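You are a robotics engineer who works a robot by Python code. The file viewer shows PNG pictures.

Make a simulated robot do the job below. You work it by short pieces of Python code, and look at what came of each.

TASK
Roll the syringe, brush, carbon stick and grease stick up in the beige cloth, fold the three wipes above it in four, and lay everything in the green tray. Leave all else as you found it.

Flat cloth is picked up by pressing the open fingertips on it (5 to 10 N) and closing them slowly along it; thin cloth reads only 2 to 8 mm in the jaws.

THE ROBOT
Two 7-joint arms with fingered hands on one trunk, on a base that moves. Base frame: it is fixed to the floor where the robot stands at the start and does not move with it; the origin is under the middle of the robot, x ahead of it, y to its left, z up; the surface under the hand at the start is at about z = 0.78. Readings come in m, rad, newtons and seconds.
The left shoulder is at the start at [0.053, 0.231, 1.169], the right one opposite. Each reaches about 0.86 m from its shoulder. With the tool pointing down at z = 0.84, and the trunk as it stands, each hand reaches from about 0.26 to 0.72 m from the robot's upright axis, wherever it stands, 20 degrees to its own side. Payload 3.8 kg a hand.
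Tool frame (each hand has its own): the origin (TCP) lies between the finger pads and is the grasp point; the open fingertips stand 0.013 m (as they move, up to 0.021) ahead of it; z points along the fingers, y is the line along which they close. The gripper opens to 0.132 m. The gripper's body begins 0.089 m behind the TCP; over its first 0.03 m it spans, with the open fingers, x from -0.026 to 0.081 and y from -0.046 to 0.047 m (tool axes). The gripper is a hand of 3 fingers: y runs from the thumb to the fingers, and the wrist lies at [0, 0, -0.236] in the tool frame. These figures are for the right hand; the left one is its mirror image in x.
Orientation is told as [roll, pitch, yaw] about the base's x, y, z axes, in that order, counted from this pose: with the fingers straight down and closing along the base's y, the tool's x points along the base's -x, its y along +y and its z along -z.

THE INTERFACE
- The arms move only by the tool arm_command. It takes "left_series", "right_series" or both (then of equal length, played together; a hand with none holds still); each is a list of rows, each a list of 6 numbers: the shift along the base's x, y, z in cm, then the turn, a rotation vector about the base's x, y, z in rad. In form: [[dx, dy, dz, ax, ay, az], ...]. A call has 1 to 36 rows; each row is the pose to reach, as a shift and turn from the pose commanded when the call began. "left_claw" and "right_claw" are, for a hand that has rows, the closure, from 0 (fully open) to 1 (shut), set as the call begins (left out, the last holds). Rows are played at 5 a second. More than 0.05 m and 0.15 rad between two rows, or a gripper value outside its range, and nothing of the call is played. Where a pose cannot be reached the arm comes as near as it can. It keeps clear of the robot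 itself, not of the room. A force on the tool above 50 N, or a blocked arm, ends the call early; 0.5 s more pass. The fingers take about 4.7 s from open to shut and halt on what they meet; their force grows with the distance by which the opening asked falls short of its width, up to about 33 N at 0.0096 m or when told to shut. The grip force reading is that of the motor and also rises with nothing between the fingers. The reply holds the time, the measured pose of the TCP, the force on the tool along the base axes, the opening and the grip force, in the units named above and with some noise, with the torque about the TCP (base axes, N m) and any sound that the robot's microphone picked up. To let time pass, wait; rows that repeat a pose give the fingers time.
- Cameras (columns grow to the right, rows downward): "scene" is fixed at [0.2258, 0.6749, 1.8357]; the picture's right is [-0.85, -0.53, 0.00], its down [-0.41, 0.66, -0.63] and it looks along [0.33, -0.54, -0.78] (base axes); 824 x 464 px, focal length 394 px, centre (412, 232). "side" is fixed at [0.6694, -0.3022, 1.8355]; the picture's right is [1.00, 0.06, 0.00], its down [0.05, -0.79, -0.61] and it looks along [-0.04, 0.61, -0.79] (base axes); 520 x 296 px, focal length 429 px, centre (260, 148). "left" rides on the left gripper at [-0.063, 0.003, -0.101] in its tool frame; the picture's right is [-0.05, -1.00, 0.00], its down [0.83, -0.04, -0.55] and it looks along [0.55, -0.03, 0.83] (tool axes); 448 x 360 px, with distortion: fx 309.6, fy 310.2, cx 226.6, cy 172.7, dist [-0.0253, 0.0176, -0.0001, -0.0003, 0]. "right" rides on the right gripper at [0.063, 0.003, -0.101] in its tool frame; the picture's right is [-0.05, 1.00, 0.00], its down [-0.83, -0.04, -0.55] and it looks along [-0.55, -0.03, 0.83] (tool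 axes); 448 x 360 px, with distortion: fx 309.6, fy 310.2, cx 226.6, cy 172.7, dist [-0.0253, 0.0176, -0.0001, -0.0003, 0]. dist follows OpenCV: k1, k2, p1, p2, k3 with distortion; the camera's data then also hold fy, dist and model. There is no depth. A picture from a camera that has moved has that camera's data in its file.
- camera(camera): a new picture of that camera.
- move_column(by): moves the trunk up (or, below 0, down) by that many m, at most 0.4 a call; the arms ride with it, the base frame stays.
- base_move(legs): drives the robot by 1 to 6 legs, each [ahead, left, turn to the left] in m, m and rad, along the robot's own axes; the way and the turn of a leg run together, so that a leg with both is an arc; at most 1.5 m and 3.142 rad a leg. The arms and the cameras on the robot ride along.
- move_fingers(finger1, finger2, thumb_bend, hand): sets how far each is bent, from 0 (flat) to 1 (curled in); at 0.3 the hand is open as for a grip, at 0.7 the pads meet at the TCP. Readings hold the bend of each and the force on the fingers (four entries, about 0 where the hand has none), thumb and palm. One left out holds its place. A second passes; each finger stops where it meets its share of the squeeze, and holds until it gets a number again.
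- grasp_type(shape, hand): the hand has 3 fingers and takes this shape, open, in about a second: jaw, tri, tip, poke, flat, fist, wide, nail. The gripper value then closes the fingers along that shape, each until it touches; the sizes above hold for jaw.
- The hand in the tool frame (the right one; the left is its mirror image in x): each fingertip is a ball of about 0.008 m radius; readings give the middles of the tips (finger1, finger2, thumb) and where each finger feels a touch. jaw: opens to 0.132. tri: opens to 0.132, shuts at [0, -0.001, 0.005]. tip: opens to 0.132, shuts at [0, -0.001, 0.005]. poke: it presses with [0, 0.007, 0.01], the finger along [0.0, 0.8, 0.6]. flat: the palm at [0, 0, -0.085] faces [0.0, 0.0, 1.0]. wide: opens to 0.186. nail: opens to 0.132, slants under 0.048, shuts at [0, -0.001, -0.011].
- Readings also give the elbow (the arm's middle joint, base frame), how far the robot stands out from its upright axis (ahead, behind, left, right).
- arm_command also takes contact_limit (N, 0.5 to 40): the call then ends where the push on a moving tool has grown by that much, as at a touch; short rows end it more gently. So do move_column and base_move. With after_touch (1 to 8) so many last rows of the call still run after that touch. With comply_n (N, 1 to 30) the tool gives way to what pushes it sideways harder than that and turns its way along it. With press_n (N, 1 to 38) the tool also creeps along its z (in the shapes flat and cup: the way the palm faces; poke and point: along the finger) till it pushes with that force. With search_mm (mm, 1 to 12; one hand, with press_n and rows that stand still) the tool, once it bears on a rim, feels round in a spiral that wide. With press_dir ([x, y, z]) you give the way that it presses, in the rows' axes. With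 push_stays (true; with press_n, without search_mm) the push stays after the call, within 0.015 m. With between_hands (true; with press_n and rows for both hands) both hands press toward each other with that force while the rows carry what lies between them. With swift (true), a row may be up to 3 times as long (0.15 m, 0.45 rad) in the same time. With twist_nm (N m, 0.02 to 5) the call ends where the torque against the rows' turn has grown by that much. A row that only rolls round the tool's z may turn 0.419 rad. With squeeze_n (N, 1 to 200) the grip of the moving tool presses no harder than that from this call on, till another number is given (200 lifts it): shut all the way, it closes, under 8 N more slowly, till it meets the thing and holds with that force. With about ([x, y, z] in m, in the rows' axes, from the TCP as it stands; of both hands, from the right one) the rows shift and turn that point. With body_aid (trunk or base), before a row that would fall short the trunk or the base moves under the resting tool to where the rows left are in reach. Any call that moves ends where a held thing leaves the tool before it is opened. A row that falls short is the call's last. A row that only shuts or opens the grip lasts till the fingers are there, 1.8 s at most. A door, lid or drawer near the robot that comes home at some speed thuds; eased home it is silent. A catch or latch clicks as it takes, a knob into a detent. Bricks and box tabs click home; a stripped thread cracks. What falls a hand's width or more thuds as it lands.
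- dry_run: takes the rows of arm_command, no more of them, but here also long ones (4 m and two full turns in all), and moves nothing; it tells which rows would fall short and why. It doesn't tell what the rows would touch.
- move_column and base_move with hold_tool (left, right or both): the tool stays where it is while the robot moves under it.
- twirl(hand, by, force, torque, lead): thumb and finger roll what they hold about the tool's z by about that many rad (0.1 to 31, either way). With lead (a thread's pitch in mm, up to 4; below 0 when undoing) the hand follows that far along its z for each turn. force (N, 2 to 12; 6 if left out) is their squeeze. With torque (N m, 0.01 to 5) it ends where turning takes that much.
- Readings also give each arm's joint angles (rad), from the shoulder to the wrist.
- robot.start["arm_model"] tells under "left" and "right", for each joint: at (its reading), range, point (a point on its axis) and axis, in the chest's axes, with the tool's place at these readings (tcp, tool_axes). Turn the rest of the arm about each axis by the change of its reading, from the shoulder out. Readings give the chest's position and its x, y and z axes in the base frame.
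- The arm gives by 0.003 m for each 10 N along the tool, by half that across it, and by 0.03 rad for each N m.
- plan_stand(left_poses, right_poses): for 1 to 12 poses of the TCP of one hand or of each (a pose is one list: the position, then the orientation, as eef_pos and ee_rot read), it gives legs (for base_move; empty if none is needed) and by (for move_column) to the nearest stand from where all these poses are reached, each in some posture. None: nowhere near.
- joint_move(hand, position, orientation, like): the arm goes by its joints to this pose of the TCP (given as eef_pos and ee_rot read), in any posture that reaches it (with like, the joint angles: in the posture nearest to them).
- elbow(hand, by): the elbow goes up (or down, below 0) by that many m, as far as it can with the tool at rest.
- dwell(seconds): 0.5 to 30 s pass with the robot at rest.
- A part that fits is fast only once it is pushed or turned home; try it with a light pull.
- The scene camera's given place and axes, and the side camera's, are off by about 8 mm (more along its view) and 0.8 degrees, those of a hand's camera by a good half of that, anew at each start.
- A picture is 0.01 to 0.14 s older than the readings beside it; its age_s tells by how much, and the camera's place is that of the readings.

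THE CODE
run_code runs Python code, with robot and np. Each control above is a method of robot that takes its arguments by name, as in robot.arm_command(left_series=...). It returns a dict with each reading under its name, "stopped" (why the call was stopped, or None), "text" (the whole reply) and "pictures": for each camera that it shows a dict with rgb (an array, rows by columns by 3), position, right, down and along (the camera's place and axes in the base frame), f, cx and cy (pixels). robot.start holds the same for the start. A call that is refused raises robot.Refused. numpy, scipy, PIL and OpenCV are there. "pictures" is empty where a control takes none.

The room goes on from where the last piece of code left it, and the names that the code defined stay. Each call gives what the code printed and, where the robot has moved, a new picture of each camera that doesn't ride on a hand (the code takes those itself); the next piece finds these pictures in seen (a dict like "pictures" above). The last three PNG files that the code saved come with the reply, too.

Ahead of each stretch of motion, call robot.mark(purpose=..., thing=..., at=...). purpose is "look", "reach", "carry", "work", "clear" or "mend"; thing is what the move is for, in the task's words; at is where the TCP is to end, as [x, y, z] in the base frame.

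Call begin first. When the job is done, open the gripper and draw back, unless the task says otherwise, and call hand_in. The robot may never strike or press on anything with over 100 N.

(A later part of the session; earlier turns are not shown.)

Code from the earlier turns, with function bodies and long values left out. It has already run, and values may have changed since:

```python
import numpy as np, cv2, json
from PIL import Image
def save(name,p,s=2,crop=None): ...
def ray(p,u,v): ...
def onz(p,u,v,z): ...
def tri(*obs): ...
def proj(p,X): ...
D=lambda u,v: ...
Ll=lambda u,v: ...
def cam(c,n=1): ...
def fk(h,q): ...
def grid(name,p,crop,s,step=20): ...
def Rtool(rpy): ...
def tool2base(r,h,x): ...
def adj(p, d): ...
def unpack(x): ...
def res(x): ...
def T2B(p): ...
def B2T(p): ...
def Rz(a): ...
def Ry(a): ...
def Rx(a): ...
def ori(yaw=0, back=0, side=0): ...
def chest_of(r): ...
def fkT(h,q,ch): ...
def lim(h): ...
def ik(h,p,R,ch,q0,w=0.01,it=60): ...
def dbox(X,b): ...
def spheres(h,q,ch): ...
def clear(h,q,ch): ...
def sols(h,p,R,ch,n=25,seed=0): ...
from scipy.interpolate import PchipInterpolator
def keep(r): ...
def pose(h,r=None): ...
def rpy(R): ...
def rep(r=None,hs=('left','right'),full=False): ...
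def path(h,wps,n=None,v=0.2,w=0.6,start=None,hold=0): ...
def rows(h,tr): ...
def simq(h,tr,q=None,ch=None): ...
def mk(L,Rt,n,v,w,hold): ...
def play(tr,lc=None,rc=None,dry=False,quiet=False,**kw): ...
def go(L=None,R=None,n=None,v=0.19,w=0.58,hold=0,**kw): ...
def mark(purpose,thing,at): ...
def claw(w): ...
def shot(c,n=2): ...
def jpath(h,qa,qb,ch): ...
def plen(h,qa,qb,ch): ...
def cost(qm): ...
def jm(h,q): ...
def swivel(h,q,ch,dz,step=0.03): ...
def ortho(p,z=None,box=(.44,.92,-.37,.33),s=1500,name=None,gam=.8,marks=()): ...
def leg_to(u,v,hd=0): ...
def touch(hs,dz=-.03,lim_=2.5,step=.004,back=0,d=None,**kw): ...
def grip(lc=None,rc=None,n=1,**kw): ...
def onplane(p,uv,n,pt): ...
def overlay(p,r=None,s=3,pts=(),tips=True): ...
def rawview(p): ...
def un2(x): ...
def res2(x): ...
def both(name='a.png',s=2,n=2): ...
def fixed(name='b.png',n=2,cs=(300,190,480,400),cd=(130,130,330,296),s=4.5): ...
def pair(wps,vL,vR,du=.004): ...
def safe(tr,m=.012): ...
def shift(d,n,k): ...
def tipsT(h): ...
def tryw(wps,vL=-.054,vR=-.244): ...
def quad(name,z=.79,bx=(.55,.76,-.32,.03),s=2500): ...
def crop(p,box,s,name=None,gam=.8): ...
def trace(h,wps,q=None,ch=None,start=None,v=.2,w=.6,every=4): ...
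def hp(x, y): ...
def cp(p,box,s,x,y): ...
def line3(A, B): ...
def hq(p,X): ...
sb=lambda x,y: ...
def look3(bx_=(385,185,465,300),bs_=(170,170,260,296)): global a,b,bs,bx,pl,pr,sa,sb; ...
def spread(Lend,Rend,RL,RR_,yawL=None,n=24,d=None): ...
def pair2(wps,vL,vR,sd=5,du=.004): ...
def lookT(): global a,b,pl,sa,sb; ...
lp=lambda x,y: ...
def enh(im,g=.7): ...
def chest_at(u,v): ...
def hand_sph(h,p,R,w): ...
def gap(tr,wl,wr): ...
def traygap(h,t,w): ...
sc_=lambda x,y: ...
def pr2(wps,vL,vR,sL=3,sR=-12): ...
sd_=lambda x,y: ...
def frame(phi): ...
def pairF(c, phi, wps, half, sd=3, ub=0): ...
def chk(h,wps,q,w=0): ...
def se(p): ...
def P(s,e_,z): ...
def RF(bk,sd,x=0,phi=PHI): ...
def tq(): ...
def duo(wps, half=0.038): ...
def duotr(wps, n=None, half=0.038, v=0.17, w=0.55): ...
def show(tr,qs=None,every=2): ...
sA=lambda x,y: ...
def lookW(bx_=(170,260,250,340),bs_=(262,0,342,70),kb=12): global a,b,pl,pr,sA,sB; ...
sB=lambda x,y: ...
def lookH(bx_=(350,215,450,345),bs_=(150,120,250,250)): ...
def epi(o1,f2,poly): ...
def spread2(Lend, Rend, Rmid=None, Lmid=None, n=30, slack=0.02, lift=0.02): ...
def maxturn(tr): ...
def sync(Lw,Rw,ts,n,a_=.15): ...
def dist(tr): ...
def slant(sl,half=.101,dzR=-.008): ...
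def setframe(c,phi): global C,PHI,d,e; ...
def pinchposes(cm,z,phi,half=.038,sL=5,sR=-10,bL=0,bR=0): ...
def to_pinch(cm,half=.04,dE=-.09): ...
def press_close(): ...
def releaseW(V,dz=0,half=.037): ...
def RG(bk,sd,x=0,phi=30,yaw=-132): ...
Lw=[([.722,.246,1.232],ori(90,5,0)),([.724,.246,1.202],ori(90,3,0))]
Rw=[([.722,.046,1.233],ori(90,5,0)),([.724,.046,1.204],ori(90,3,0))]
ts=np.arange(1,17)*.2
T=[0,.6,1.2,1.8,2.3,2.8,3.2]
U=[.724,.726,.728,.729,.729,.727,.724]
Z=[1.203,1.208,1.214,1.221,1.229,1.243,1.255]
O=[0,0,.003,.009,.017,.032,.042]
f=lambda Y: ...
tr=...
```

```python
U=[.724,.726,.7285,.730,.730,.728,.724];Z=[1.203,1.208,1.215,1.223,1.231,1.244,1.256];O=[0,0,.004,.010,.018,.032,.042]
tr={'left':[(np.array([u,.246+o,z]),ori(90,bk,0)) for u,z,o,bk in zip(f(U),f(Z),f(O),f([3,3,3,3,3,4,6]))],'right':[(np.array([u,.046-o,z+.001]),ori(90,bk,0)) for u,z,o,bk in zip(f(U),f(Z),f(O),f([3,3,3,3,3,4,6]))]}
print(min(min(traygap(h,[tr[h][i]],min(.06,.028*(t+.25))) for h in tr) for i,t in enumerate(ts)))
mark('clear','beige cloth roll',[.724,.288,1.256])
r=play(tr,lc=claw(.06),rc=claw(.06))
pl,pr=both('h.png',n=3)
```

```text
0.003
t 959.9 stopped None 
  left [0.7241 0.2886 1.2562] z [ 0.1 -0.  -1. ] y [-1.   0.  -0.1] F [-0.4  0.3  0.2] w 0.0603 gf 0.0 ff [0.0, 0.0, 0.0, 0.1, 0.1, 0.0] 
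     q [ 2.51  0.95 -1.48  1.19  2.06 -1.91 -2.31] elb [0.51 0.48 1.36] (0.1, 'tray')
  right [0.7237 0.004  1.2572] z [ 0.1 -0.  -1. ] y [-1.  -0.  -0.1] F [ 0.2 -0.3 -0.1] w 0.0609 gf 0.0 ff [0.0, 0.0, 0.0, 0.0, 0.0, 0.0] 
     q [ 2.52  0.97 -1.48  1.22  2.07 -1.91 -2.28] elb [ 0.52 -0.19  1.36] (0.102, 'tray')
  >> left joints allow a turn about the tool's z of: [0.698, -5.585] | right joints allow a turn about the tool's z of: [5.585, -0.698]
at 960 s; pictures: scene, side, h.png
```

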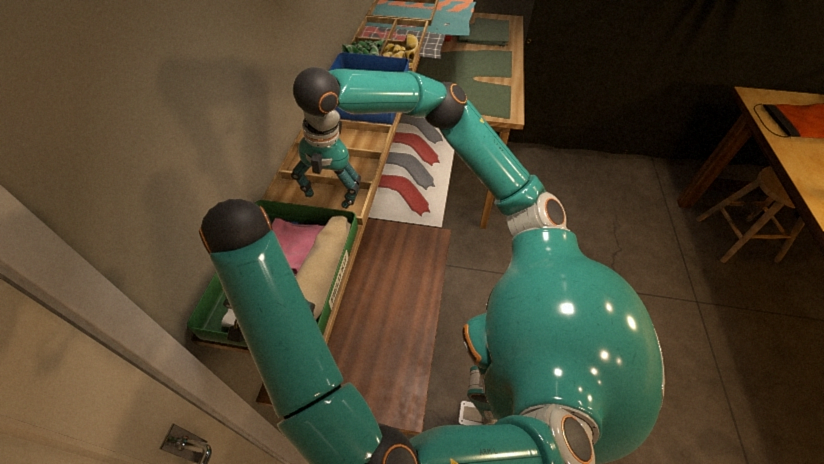

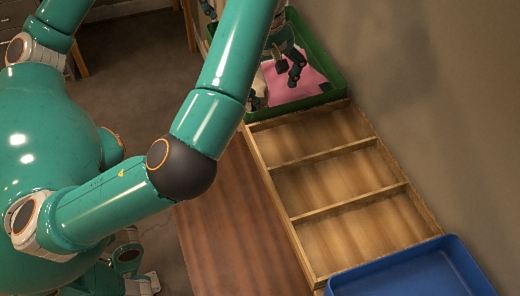

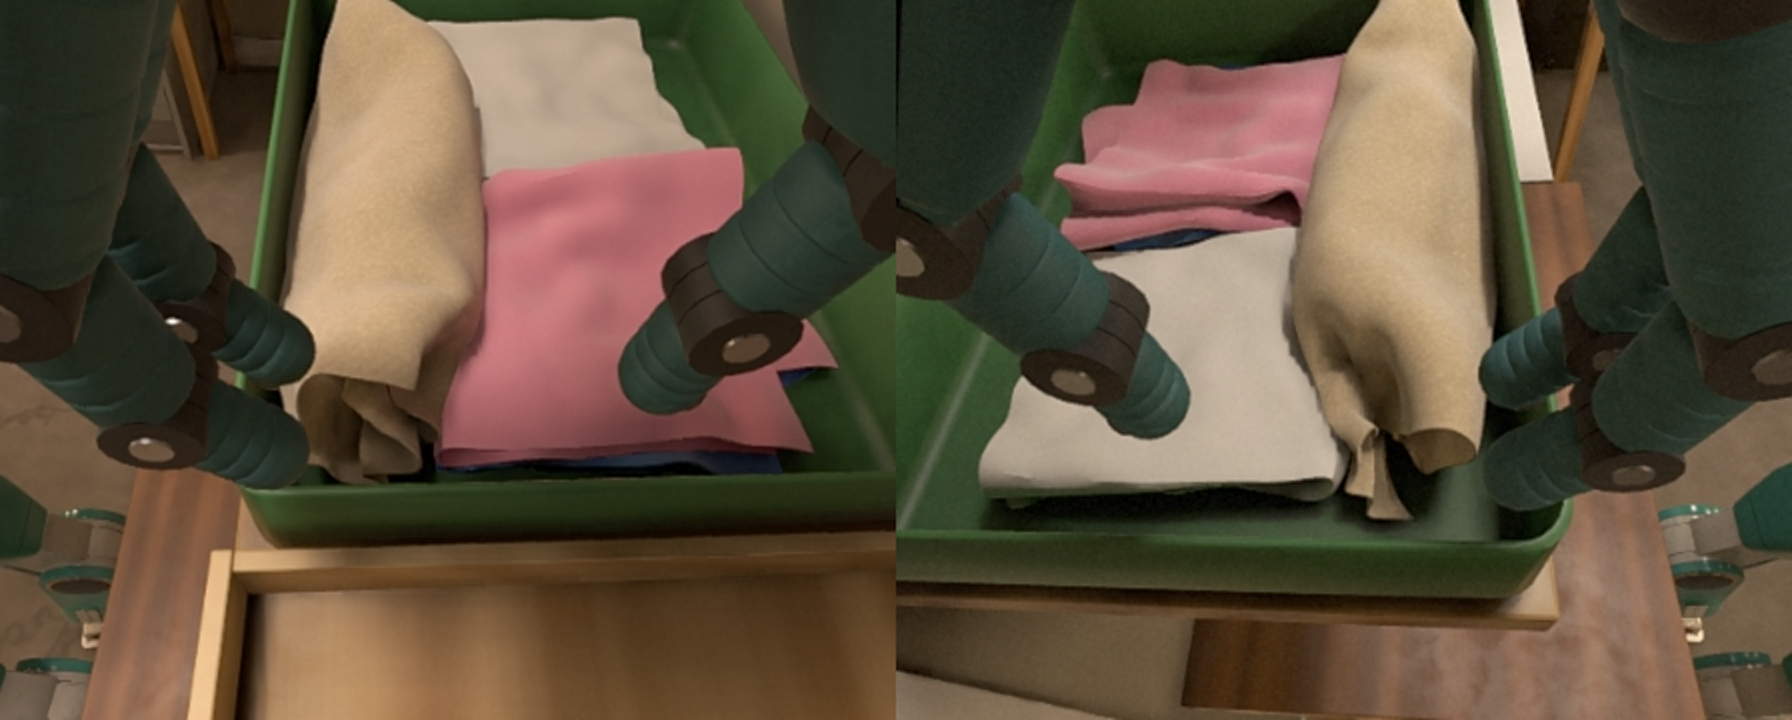

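```python
Lw,Rw=pr2([(.685,1.282,12),(.60,1.285,12),(.535,1.235,8),(.52,1.17,5)],.288,.004,0,0)
for W,s in((Lw,-1),(Rw,1)):
    for k,(p,R) in enumerate(W): p[1]+=s*[.005,.02,.035,.04][k]
tr=sync(Lw,Rw,[1,2.3,3.5,4.5],15)
ok=safe(tr);print([traygap(h,tr[h],.132) for h in tr],gap(tr,.132,.132));show(tr,every=4)
a_={h+'_series':rows(h,t) for h,t in tr.items()};txt=robot.dry_run(**a_)['text'];print(txt)
if ok and 'every row is in reach' in txt:
    mark('clear','green tray',[.52,.248,1.17])
    r=play(tr,lc=0,rc=0)
    a=shot('scene',3);b=shot('side',3)
    o1=ortho(a,1.19,(.65,.91,-.02,.33),2400);o2=ortho(b,1.19,(.65,.91,-.02,.33),2400)
    Image.fromarray(np.hstack([o1,o2])).save('o.png')
```

```text
sim left 15 (array([ 2.61,  1.2 , -1.4 ,  2.12,  2.32, -1.61, -1.65]), array([0.46, 0.54, 1.37]), (0.111, 'tray'), np.float64(0.0001))
  sim right 15 (array([ 2.62,  1.19, -1.41,  2.13,  2.32, -1.61, -1.62]), array([ 0.47, -0.25,  1.37]), (0.112, 'tray'), np.float64(0.0001))
[0.026, 0.027] (np.float64(0.104), 14)
left 0 [0.722 0.288 1.259] [ 2.52  0.96 -1.47  1.2   2.06 -1.91 -2.3 ] [0.51 0.48 1.36] (0.103, 'tray') 0.0
left 4 [0.664 0.28  1.283] [ 2.62  1.07 -1.43  1.47  2.1  -1.88 -2.11] [0.47 0.51 1.38] (0.128, 'tray') 0.0
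left 8 [0.57  0.261 1.273] [ 2.7   1.15 -1.37  1.76  2.27 -1.85 -1.85] [0.45 0.52 1.39] (0.155, 'tray') 0.0
left 12 [0.522 0.249 1.193] [ 2.64  1.19 -1.38  2.06  2.33 -1.66 -1.67] [0.45 0.54 1.37] (0.131, 'tray') 0.0
left worst (0.103, 'tray')
right 0 [0.722 0.004 1.26 ] [ 2.53  0.98 -1.48  1.23  2.07 -1.91 -2.27] [ 0.51 -0.19  1.36] (0.104, 'tray') 0.0
right 4 [0.664 0.012 1.283] [ 2.63  1.08 -1.44  1.49  2.1  -1.88 -2.08] [ 0.48 -0.22  1.38] (0.128, 'tray') 0.0
right 8 [0.57  0.031 1.273] [ 2.71  1.15 -1.39  1.77  2.28 -1.85 -1.82] [ 0.46 -0.24  1.39] (0.155, 'tray') 0.0
right 12 [0.522 0.043 1.193] [ 2.66  1.19 -1.4   2.07  2.34 -1.66 -1.64] [ 0.46 -0.25  1.38] (0.131, 'tray') 0.0
right worst (0.104, 'tray')
every row is in reach
left fingertips at the last pose, as now bent (base frame): [[0.343, 0.428, 1.162], [0.351, 0.406, 1.161], [0.418, 0.447, 1.169]]
right fingertips at the last pose, as now bent (base frame): [[0.432, 0.219, 1.161], [0.422, 0.241, 1.162], [0.499, 0.26, 1.17]]
t 963.2 stopped None 
  left [0.5202 0.248  1.1705] z [ 0.09  0.01 -1.  ] y [-1.   -0.   -0.09] F [-0.5  0.   0.1] w 0.1308 gf 0.0 ff [0.1, 0.0, 0.0, 0.1, 0.2, 0.0] 
     q [ 2.62  1.19 -1.42  2.12  2.32 -1.61 -1.66] elb [0.45 0.54 1.37] (0.121, 'tray')
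  right [0.5201 0.0441 1.1696] z [ 0.09 -0.   -1.  ] y [-1.    0.   -0.09] F [ 0.3 -0.6  0.1] w 0.1317 gf 0.1 ff [0.1, 0.1, 0.0, 0.0, 0.0, 0.0] 
     q [ 2.64  1.2  -1.43  2.13  2.33 -1.6  -1.62] elb [ 0.46 -0.25  1.37] (0.122, 'tray')
  >> left joints allow a turn about the tool's z of: [1.571, -4.712] | right joints allow a turn about the tool's z of: [4.712, -1.571]
at 963 s; pictures: scene, side, o.png
```

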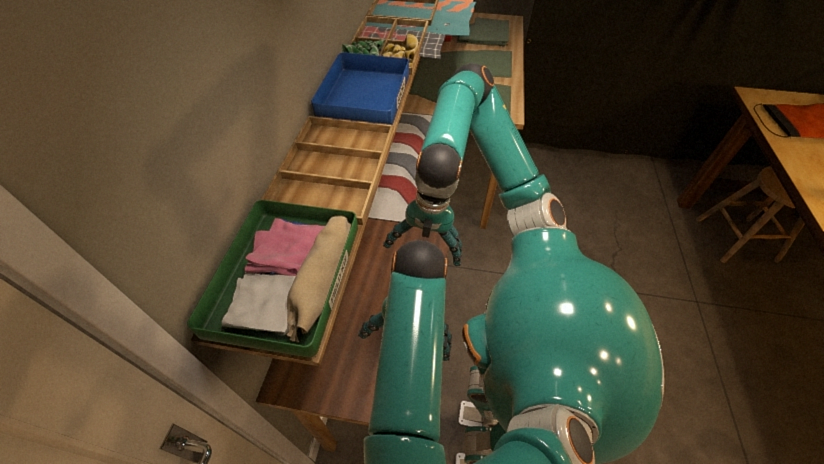

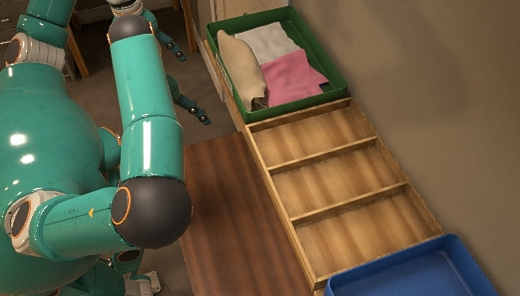

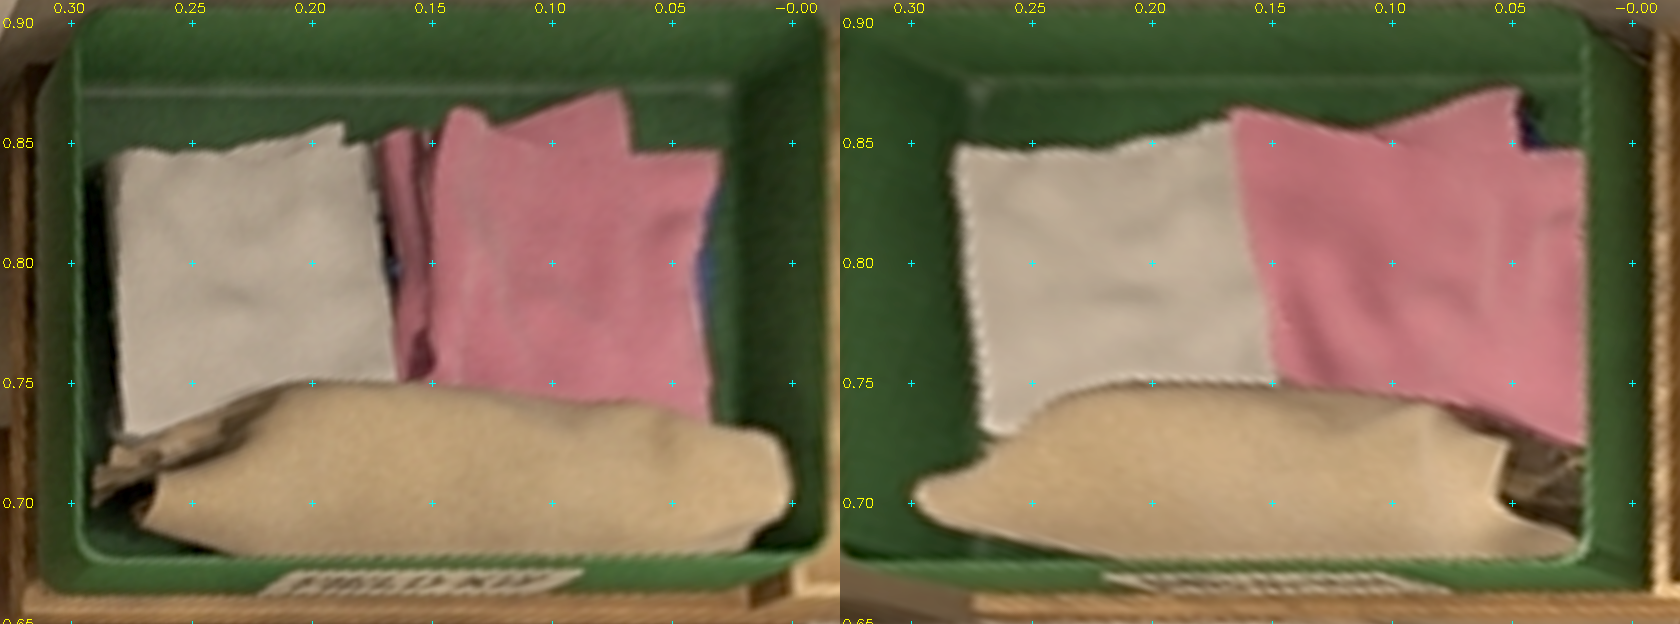

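```python
s0=robot.start['pictures'];a=robot.camera(camera='scene')['pictures']['scene'];b=robot.camera(camera='side')['pictures']['side']
A=np.hstack([s0['scene']['rgb'][:,160:560],a['rgb'][:,160:560]]);Image.fromarray(A).resize((1600,928),Image.BICUBIC).save('c1.png')
B=np.hstack([s0['side']['rgb'][:,130:520],b['rgb'][:,130:520]]);Image.fromarray(B).resize((1560,592),Image.BICUBIC).save('c2.png')
pl,pr=both('h.png',n=1)
```

```text
at 963 s; pictures: c1.png, c2.png, h.png
```

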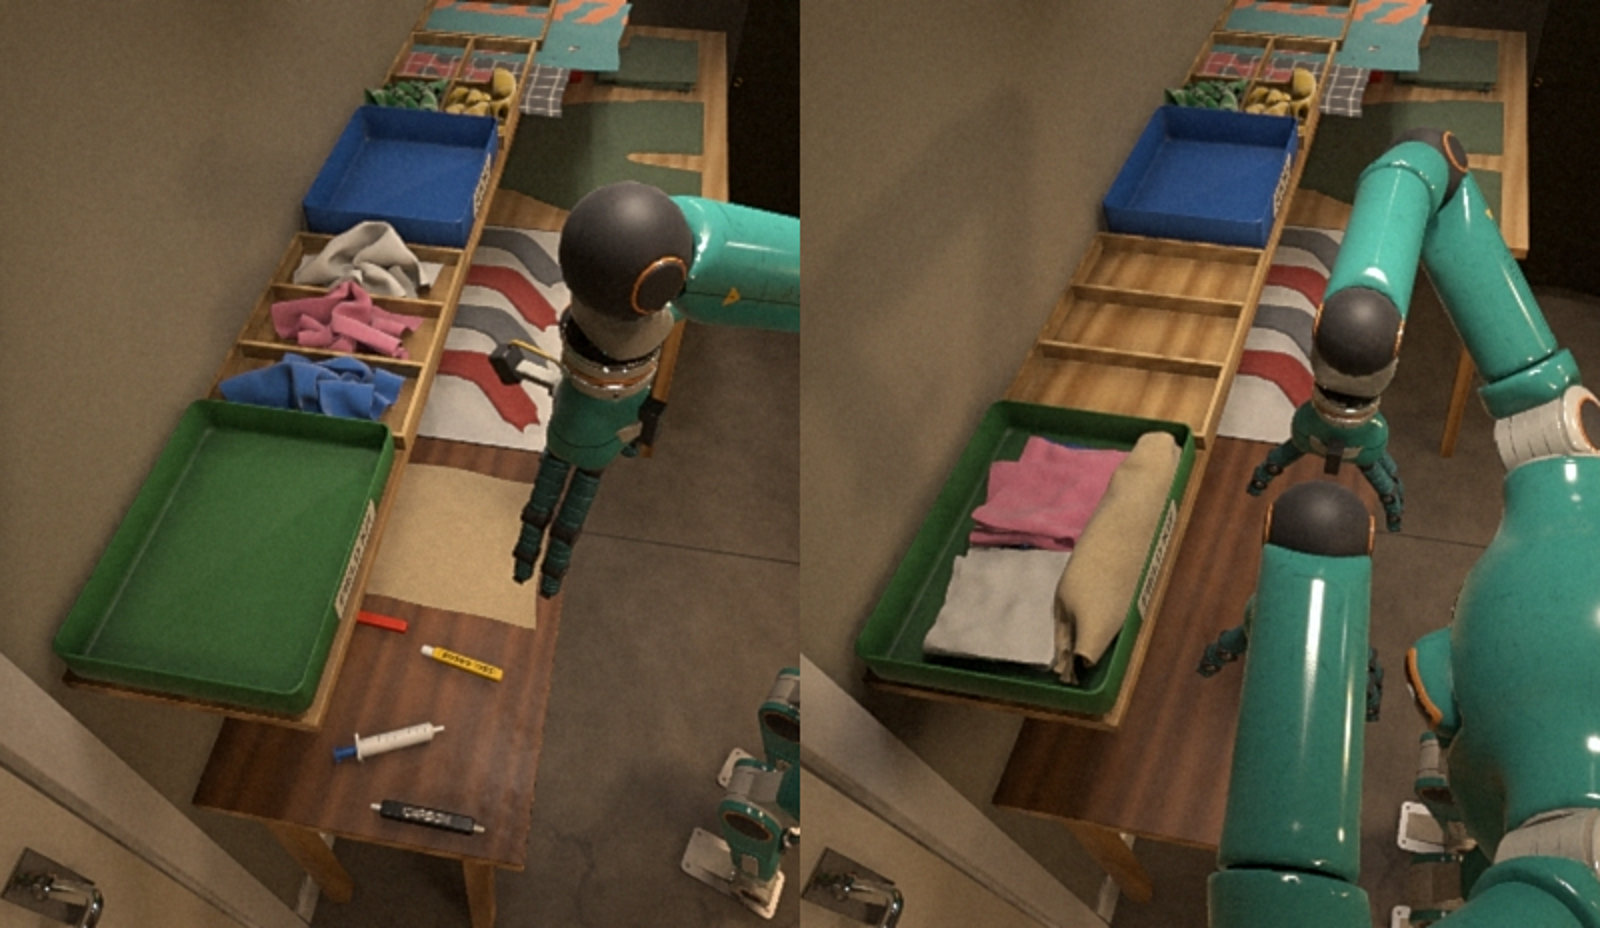

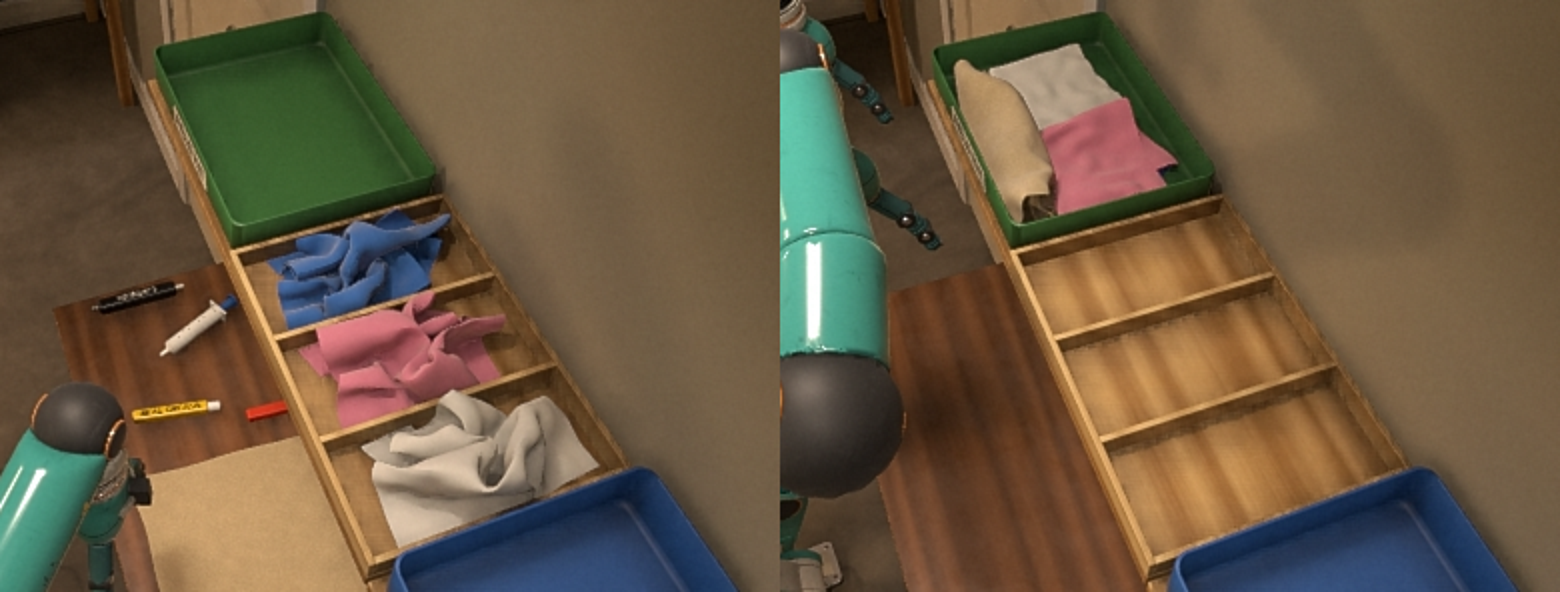

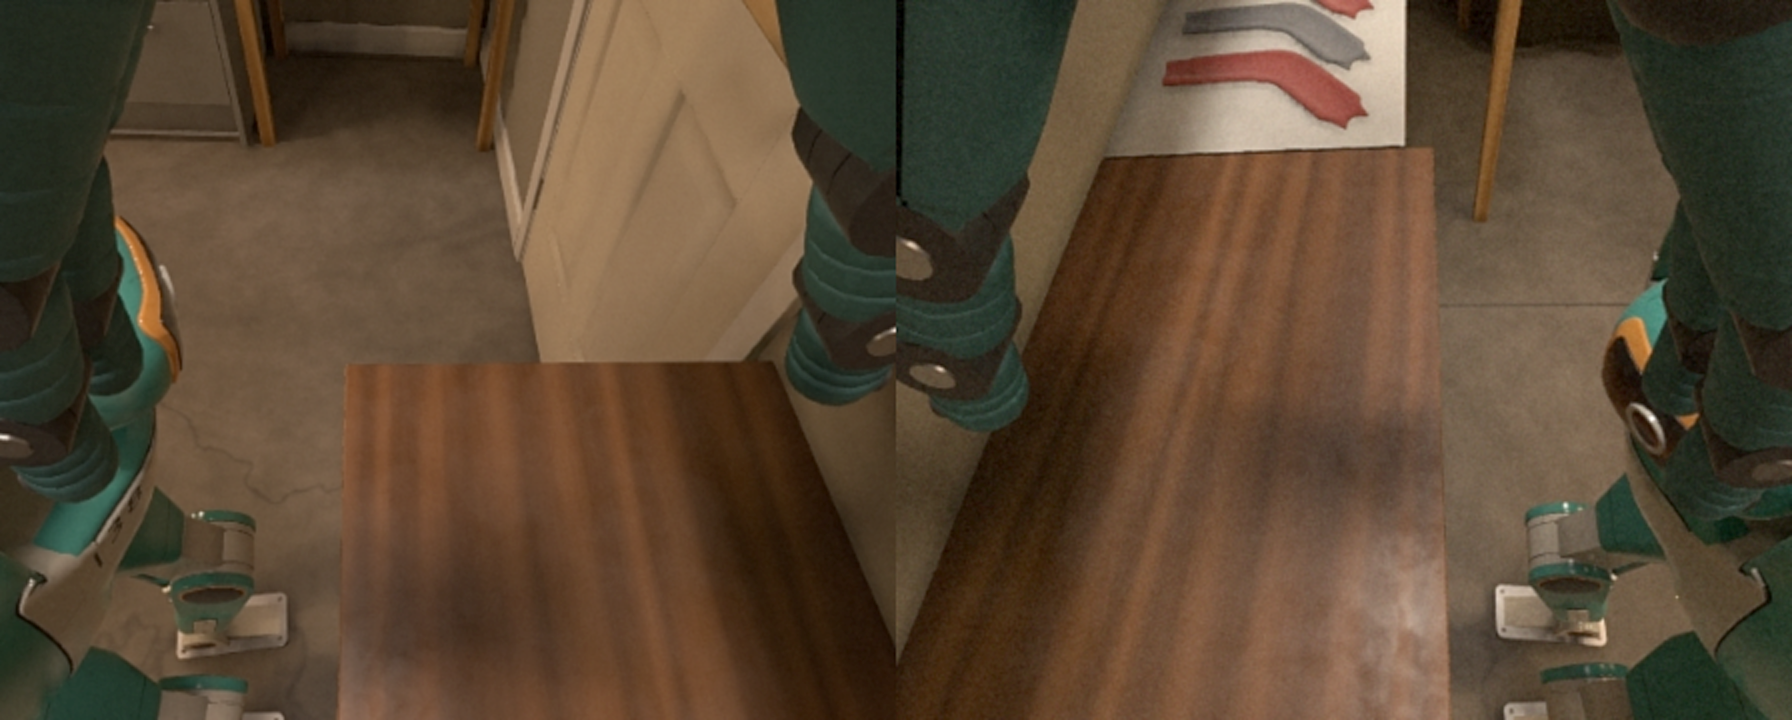

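```python
def gm(im):
    x=im.astype(float);return np.clip((x[...,1]-(x[...,0]+x[...,2])/2)/(x.sum(2)/3+10),0,.6).astype(np.float32)
for nm,p0,p1,boxes in [('scene',s0['scene'],a,[(180,305,215,345),(295,335,330,362),(250,192,280,212)]),('side',s0['side'],b,[(200,15,222,35),(280,2,305,20),(330,75,352,100)])]:
    for x0,y0,x1,y1 in boxes:
        A=gm(p0['rgb'])[y0:y1,x0:x1];B=gm(p1['rgb'])[y0:y1,x0:x1];W=np.eye(2,3,dtype=np.float32)
        cc,W=cv2.findTransformECC(A,B,W,cv2.MOTION_TRANSLATION);print(nm,round(cc,2),W[:,2].round(2),'px; mm ~',round(float(np.linalg.norm(W[:,2]))/p0['f']*(850 if nm=='scene' else 1000),1))
```

```text
scene 1.0 [0.9 0.9] px; mm ~ 2.8
scene 0.96 [1.99 0.76] px; mm ~ 4.6
scene 0.98 [-0.48  0.28] px; mm ~ 1.2
side 0.93 [-2.55 -0.23] px; mm ~ 6.0
side 1.0 [-1.08 -0.01] px; mm ~ 2.5
side 0.97 [-0.38  0.41] px; mm ~ 1.3
at 963 s; pictures: none, as the robot has not moved
```

Request:
hand_in()

```text
Handed in.
```

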